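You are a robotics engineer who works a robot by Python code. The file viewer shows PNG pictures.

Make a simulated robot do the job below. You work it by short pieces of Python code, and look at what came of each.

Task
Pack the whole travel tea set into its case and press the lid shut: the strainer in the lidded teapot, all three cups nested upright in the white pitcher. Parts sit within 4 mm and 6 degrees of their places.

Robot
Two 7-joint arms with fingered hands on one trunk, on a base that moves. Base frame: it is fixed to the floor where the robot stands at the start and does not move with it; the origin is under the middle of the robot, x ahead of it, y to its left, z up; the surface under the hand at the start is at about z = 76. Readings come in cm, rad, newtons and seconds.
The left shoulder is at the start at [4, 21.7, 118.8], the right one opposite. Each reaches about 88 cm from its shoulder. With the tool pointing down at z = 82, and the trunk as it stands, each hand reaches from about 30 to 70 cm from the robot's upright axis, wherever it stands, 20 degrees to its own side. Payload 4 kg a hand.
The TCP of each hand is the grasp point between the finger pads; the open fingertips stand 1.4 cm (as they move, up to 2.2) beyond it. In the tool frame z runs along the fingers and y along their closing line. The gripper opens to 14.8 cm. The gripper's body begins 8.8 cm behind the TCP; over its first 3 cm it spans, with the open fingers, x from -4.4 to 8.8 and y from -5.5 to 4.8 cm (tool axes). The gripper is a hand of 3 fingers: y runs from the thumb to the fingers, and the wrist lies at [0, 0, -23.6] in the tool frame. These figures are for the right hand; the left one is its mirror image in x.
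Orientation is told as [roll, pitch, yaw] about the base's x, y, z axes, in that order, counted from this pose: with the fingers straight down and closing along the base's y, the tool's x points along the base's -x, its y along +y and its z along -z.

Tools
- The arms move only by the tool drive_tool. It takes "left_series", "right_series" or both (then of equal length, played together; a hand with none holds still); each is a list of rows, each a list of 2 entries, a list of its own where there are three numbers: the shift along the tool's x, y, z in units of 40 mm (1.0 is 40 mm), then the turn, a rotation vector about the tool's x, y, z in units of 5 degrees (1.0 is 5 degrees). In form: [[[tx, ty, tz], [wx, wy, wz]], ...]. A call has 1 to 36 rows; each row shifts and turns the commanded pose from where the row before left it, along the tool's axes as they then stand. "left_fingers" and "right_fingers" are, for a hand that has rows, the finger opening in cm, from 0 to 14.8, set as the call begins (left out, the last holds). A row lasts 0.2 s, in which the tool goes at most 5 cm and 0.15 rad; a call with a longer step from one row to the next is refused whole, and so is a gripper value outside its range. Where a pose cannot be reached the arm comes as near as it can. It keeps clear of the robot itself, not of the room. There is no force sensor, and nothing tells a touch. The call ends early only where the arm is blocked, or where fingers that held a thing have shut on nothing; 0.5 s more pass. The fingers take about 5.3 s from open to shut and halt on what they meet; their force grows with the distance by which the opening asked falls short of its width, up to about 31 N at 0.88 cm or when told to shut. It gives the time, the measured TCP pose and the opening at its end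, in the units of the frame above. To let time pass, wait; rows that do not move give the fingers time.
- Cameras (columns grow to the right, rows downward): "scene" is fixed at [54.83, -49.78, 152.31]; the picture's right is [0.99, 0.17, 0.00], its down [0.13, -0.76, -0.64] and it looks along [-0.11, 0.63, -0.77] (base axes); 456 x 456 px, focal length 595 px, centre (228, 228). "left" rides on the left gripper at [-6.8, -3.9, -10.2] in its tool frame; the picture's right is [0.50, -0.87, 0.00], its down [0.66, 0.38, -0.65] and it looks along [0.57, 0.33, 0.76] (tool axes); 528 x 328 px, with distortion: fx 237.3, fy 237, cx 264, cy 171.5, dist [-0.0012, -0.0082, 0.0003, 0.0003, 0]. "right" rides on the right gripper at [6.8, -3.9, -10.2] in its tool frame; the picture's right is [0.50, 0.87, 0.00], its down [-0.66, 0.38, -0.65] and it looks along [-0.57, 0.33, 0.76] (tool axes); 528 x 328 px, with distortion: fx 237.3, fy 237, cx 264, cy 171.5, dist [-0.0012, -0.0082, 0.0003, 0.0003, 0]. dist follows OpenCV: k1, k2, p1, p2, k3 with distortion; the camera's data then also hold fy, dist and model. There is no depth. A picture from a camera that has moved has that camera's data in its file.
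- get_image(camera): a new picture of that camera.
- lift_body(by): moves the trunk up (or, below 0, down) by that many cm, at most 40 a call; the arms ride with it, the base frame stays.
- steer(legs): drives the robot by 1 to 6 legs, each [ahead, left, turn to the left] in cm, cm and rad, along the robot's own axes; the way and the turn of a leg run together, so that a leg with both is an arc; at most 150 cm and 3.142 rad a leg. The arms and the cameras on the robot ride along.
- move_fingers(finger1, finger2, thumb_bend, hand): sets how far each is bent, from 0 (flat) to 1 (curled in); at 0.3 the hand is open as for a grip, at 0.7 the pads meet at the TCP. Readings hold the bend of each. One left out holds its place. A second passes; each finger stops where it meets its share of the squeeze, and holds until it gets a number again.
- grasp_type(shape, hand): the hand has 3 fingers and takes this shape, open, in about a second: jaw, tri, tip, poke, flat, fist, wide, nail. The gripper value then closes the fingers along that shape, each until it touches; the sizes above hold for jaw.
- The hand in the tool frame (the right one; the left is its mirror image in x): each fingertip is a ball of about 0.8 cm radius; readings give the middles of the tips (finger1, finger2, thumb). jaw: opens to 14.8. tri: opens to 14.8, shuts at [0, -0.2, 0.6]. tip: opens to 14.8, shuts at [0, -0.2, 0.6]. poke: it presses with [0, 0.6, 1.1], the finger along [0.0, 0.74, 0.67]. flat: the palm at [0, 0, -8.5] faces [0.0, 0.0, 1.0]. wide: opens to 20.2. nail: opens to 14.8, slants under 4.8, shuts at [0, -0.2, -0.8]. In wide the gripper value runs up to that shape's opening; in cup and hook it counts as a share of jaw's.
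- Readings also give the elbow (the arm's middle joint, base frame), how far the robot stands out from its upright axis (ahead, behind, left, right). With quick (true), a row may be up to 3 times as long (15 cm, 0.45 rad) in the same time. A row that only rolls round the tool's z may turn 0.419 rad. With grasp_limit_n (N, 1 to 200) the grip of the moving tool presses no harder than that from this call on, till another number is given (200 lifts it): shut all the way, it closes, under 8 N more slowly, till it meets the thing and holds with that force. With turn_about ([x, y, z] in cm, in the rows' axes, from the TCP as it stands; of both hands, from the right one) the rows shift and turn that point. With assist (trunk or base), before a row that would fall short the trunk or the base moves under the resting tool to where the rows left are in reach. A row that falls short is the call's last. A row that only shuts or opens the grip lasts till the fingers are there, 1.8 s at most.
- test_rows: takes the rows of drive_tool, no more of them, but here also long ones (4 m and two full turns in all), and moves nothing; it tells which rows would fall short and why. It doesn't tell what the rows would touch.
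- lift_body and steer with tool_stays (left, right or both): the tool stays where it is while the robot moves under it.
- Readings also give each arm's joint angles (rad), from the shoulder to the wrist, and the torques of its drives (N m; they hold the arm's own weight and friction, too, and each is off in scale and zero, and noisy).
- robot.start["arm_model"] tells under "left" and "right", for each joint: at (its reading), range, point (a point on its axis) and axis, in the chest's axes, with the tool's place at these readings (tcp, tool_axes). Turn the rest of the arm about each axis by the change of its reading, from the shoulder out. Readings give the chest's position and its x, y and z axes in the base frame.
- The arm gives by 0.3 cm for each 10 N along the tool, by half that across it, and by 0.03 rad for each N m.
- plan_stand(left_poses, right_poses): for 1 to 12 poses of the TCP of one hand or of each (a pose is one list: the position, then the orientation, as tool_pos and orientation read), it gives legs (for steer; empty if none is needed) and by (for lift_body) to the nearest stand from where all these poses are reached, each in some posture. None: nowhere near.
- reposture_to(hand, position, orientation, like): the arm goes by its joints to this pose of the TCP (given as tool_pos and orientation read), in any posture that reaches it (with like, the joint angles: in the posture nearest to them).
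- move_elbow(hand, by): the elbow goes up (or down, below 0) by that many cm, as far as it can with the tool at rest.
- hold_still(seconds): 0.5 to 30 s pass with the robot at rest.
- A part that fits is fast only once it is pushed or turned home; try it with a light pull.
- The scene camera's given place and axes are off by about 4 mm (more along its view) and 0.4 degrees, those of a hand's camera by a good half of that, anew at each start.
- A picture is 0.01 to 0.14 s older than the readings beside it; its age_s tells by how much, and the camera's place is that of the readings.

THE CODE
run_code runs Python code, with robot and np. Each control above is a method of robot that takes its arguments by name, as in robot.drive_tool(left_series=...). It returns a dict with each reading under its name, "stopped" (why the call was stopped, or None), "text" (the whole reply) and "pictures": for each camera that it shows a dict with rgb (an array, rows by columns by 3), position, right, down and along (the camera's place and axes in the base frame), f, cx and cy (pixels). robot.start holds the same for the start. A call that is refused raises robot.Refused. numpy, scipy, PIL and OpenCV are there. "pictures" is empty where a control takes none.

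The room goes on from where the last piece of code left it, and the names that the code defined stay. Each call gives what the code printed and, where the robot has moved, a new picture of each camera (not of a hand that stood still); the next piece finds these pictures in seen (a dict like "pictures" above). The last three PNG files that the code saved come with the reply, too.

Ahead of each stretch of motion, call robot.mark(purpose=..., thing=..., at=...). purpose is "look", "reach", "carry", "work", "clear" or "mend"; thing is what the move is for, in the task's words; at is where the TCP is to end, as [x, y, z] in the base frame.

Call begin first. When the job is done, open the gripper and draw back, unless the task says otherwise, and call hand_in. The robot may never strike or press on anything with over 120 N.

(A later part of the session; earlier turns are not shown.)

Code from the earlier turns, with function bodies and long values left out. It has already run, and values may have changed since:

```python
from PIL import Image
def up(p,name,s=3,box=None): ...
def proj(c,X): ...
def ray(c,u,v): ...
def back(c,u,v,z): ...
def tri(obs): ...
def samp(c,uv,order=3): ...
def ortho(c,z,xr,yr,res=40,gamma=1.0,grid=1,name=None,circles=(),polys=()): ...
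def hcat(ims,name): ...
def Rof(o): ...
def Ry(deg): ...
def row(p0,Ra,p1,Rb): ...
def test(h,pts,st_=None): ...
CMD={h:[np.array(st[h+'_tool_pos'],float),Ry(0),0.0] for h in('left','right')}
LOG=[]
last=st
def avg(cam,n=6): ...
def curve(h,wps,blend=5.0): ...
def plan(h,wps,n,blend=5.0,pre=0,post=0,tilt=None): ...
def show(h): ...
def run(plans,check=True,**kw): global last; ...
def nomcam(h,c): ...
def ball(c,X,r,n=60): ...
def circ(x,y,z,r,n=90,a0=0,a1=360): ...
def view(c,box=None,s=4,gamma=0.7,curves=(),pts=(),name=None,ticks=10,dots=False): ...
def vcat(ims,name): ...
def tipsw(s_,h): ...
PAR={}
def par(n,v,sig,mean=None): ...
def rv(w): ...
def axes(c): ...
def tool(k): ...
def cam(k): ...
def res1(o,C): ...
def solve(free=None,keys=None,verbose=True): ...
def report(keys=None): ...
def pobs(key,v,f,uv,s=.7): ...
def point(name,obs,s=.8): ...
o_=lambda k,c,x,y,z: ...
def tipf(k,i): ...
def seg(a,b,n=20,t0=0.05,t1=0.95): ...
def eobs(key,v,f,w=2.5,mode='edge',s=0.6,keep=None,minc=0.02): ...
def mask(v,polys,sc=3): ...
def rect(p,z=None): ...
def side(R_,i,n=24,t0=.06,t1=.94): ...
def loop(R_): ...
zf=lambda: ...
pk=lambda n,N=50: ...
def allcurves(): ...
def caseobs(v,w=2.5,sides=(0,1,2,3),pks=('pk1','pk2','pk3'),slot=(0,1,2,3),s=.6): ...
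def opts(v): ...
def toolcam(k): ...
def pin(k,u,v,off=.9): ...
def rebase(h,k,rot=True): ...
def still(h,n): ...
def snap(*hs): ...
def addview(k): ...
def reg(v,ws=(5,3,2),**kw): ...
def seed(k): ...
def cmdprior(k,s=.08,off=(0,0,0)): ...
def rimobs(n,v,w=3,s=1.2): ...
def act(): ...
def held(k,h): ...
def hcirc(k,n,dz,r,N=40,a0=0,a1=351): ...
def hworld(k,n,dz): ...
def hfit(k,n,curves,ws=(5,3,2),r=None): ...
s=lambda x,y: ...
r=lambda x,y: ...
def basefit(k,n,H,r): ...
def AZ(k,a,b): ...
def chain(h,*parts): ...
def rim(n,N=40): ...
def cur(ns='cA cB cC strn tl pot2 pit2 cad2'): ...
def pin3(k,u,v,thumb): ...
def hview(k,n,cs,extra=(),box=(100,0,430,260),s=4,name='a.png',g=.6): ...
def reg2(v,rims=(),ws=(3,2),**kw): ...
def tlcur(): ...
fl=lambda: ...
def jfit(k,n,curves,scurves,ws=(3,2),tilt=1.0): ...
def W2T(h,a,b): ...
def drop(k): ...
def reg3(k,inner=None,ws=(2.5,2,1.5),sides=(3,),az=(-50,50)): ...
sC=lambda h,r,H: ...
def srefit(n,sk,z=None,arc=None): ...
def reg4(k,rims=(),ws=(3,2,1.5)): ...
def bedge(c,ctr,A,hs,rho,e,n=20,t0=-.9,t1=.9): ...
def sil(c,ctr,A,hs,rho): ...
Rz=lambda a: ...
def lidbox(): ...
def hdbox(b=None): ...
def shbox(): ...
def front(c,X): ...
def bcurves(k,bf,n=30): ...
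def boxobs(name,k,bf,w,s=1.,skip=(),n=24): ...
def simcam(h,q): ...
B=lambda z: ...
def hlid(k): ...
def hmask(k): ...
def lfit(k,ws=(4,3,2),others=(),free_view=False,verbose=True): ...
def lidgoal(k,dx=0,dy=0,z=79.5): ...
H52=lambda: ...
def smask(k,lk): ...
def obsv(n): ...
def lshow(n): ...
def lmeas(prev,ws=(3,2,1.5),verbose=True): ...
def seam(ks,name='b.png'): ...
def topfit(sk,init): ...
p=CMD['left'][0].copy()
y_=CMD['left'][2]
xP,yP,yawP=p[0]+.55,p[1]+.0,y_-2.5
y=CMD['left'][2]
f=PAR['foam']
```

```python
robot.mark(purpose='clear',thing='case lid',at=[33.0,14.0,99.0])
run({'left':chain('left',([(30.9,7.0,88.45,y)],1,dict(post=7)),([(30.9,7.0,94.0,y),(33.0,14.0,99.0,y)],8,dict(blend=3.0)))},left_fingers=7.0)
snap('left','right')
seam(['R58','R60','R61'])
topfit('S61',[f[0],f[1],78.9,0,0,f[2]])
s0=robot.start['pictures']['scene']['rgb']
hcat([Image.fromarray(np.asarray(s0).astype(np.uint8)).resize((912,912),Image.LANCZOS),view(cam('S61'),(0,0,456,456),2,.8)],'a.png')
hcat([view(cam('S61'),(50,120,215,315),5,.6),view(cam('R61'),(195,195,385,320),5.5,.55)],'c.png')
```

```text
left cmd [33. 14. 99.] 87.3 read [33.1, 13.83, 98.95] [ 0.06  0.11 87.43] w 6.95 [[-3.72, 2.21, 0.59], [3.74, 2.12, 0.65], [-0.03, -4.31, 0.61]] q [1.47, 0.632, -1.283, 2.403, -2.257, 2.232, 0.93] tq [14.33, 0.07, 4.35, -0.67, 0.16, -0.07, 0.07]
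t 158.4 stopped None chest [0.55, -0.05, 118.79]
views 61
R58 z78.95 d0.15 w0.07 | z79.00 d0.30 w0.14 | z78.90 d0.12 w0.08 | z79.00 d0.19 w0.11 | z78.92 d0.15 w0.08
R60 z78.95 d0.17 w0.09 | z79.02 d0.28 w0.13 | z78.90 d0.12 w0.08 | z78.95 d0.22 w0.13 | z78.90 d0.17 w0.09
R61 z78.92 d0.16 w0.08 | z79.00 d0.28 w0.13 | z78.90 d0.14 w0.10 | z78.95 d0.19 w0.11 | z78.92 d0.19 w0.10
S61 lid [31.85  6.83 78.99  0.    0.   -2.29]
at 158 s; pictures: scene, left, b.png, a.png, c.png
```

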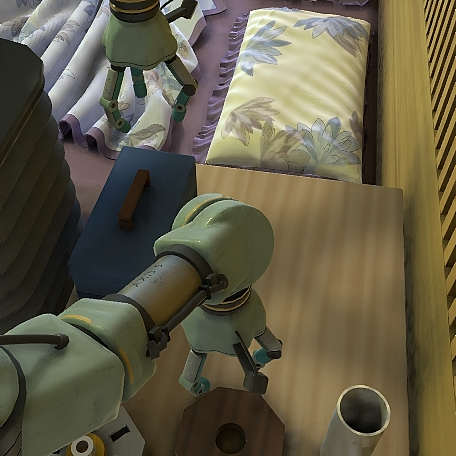

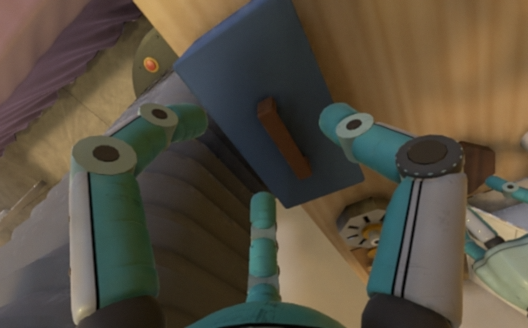

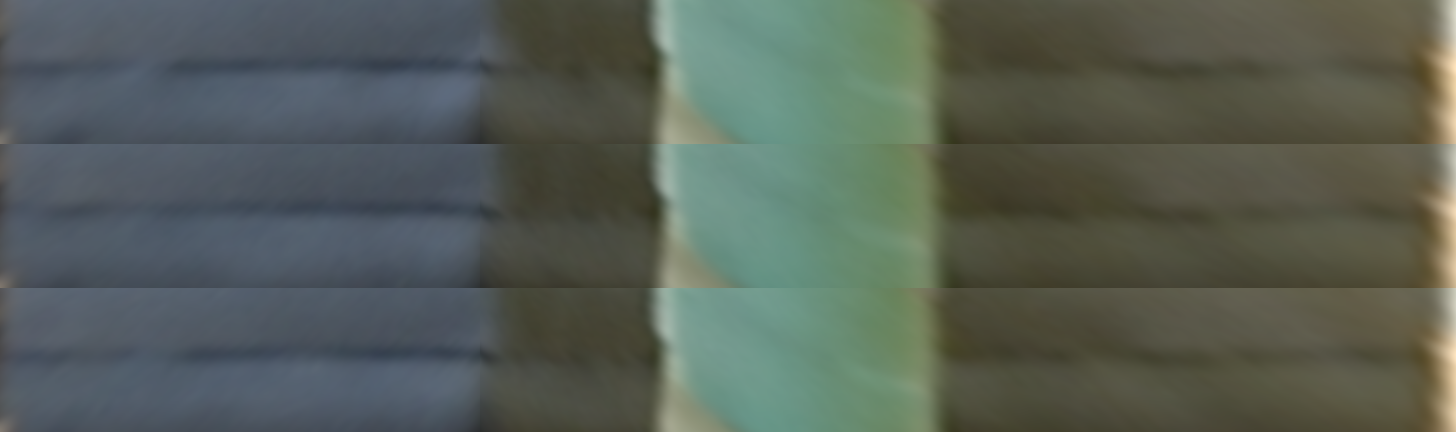

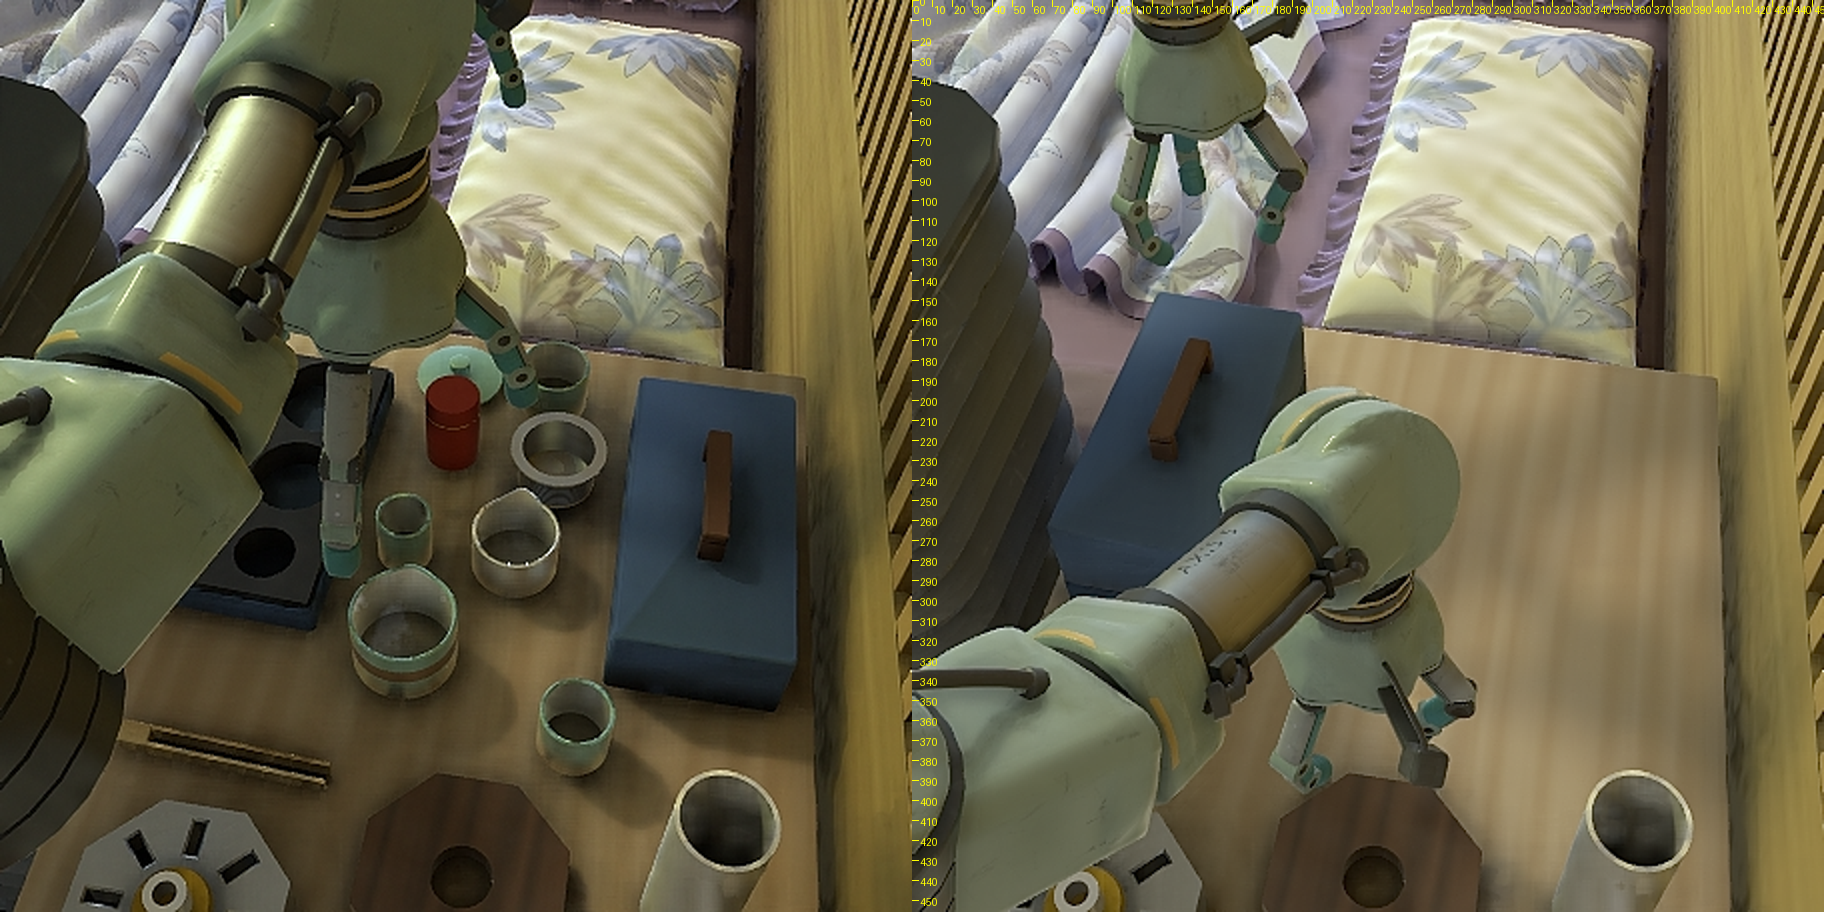

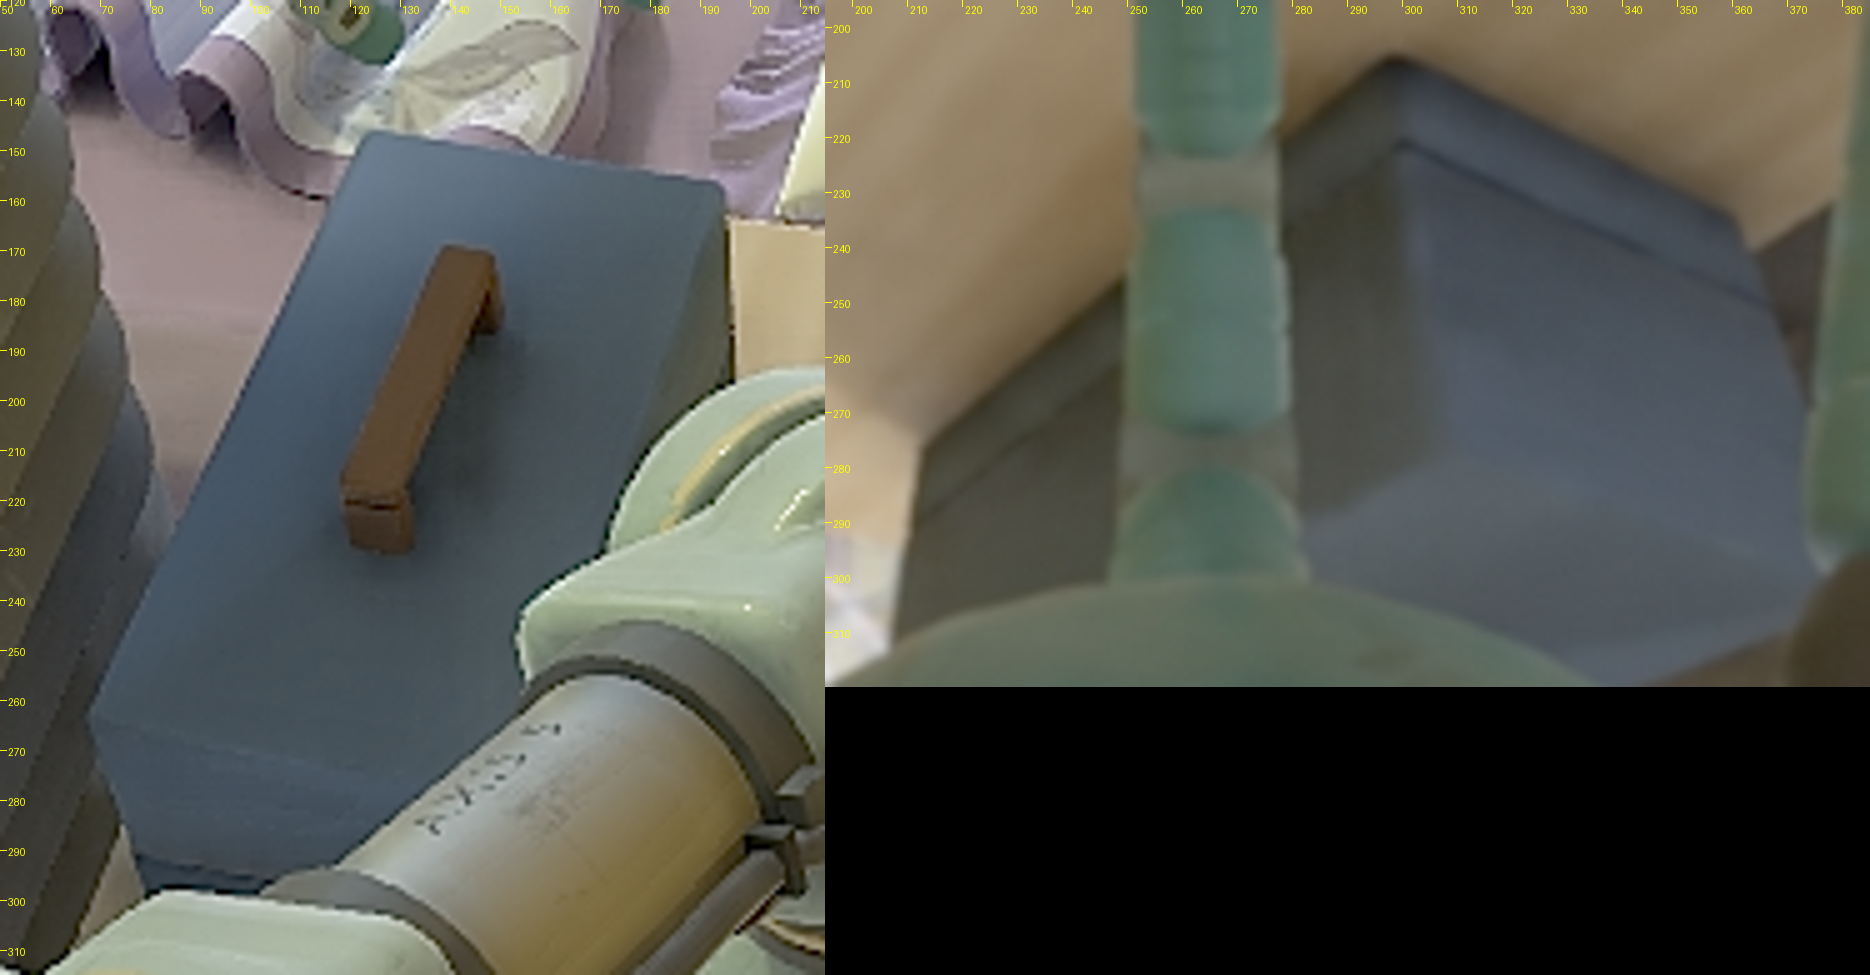

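Request:
hand_in()

```text
Handed in.
```

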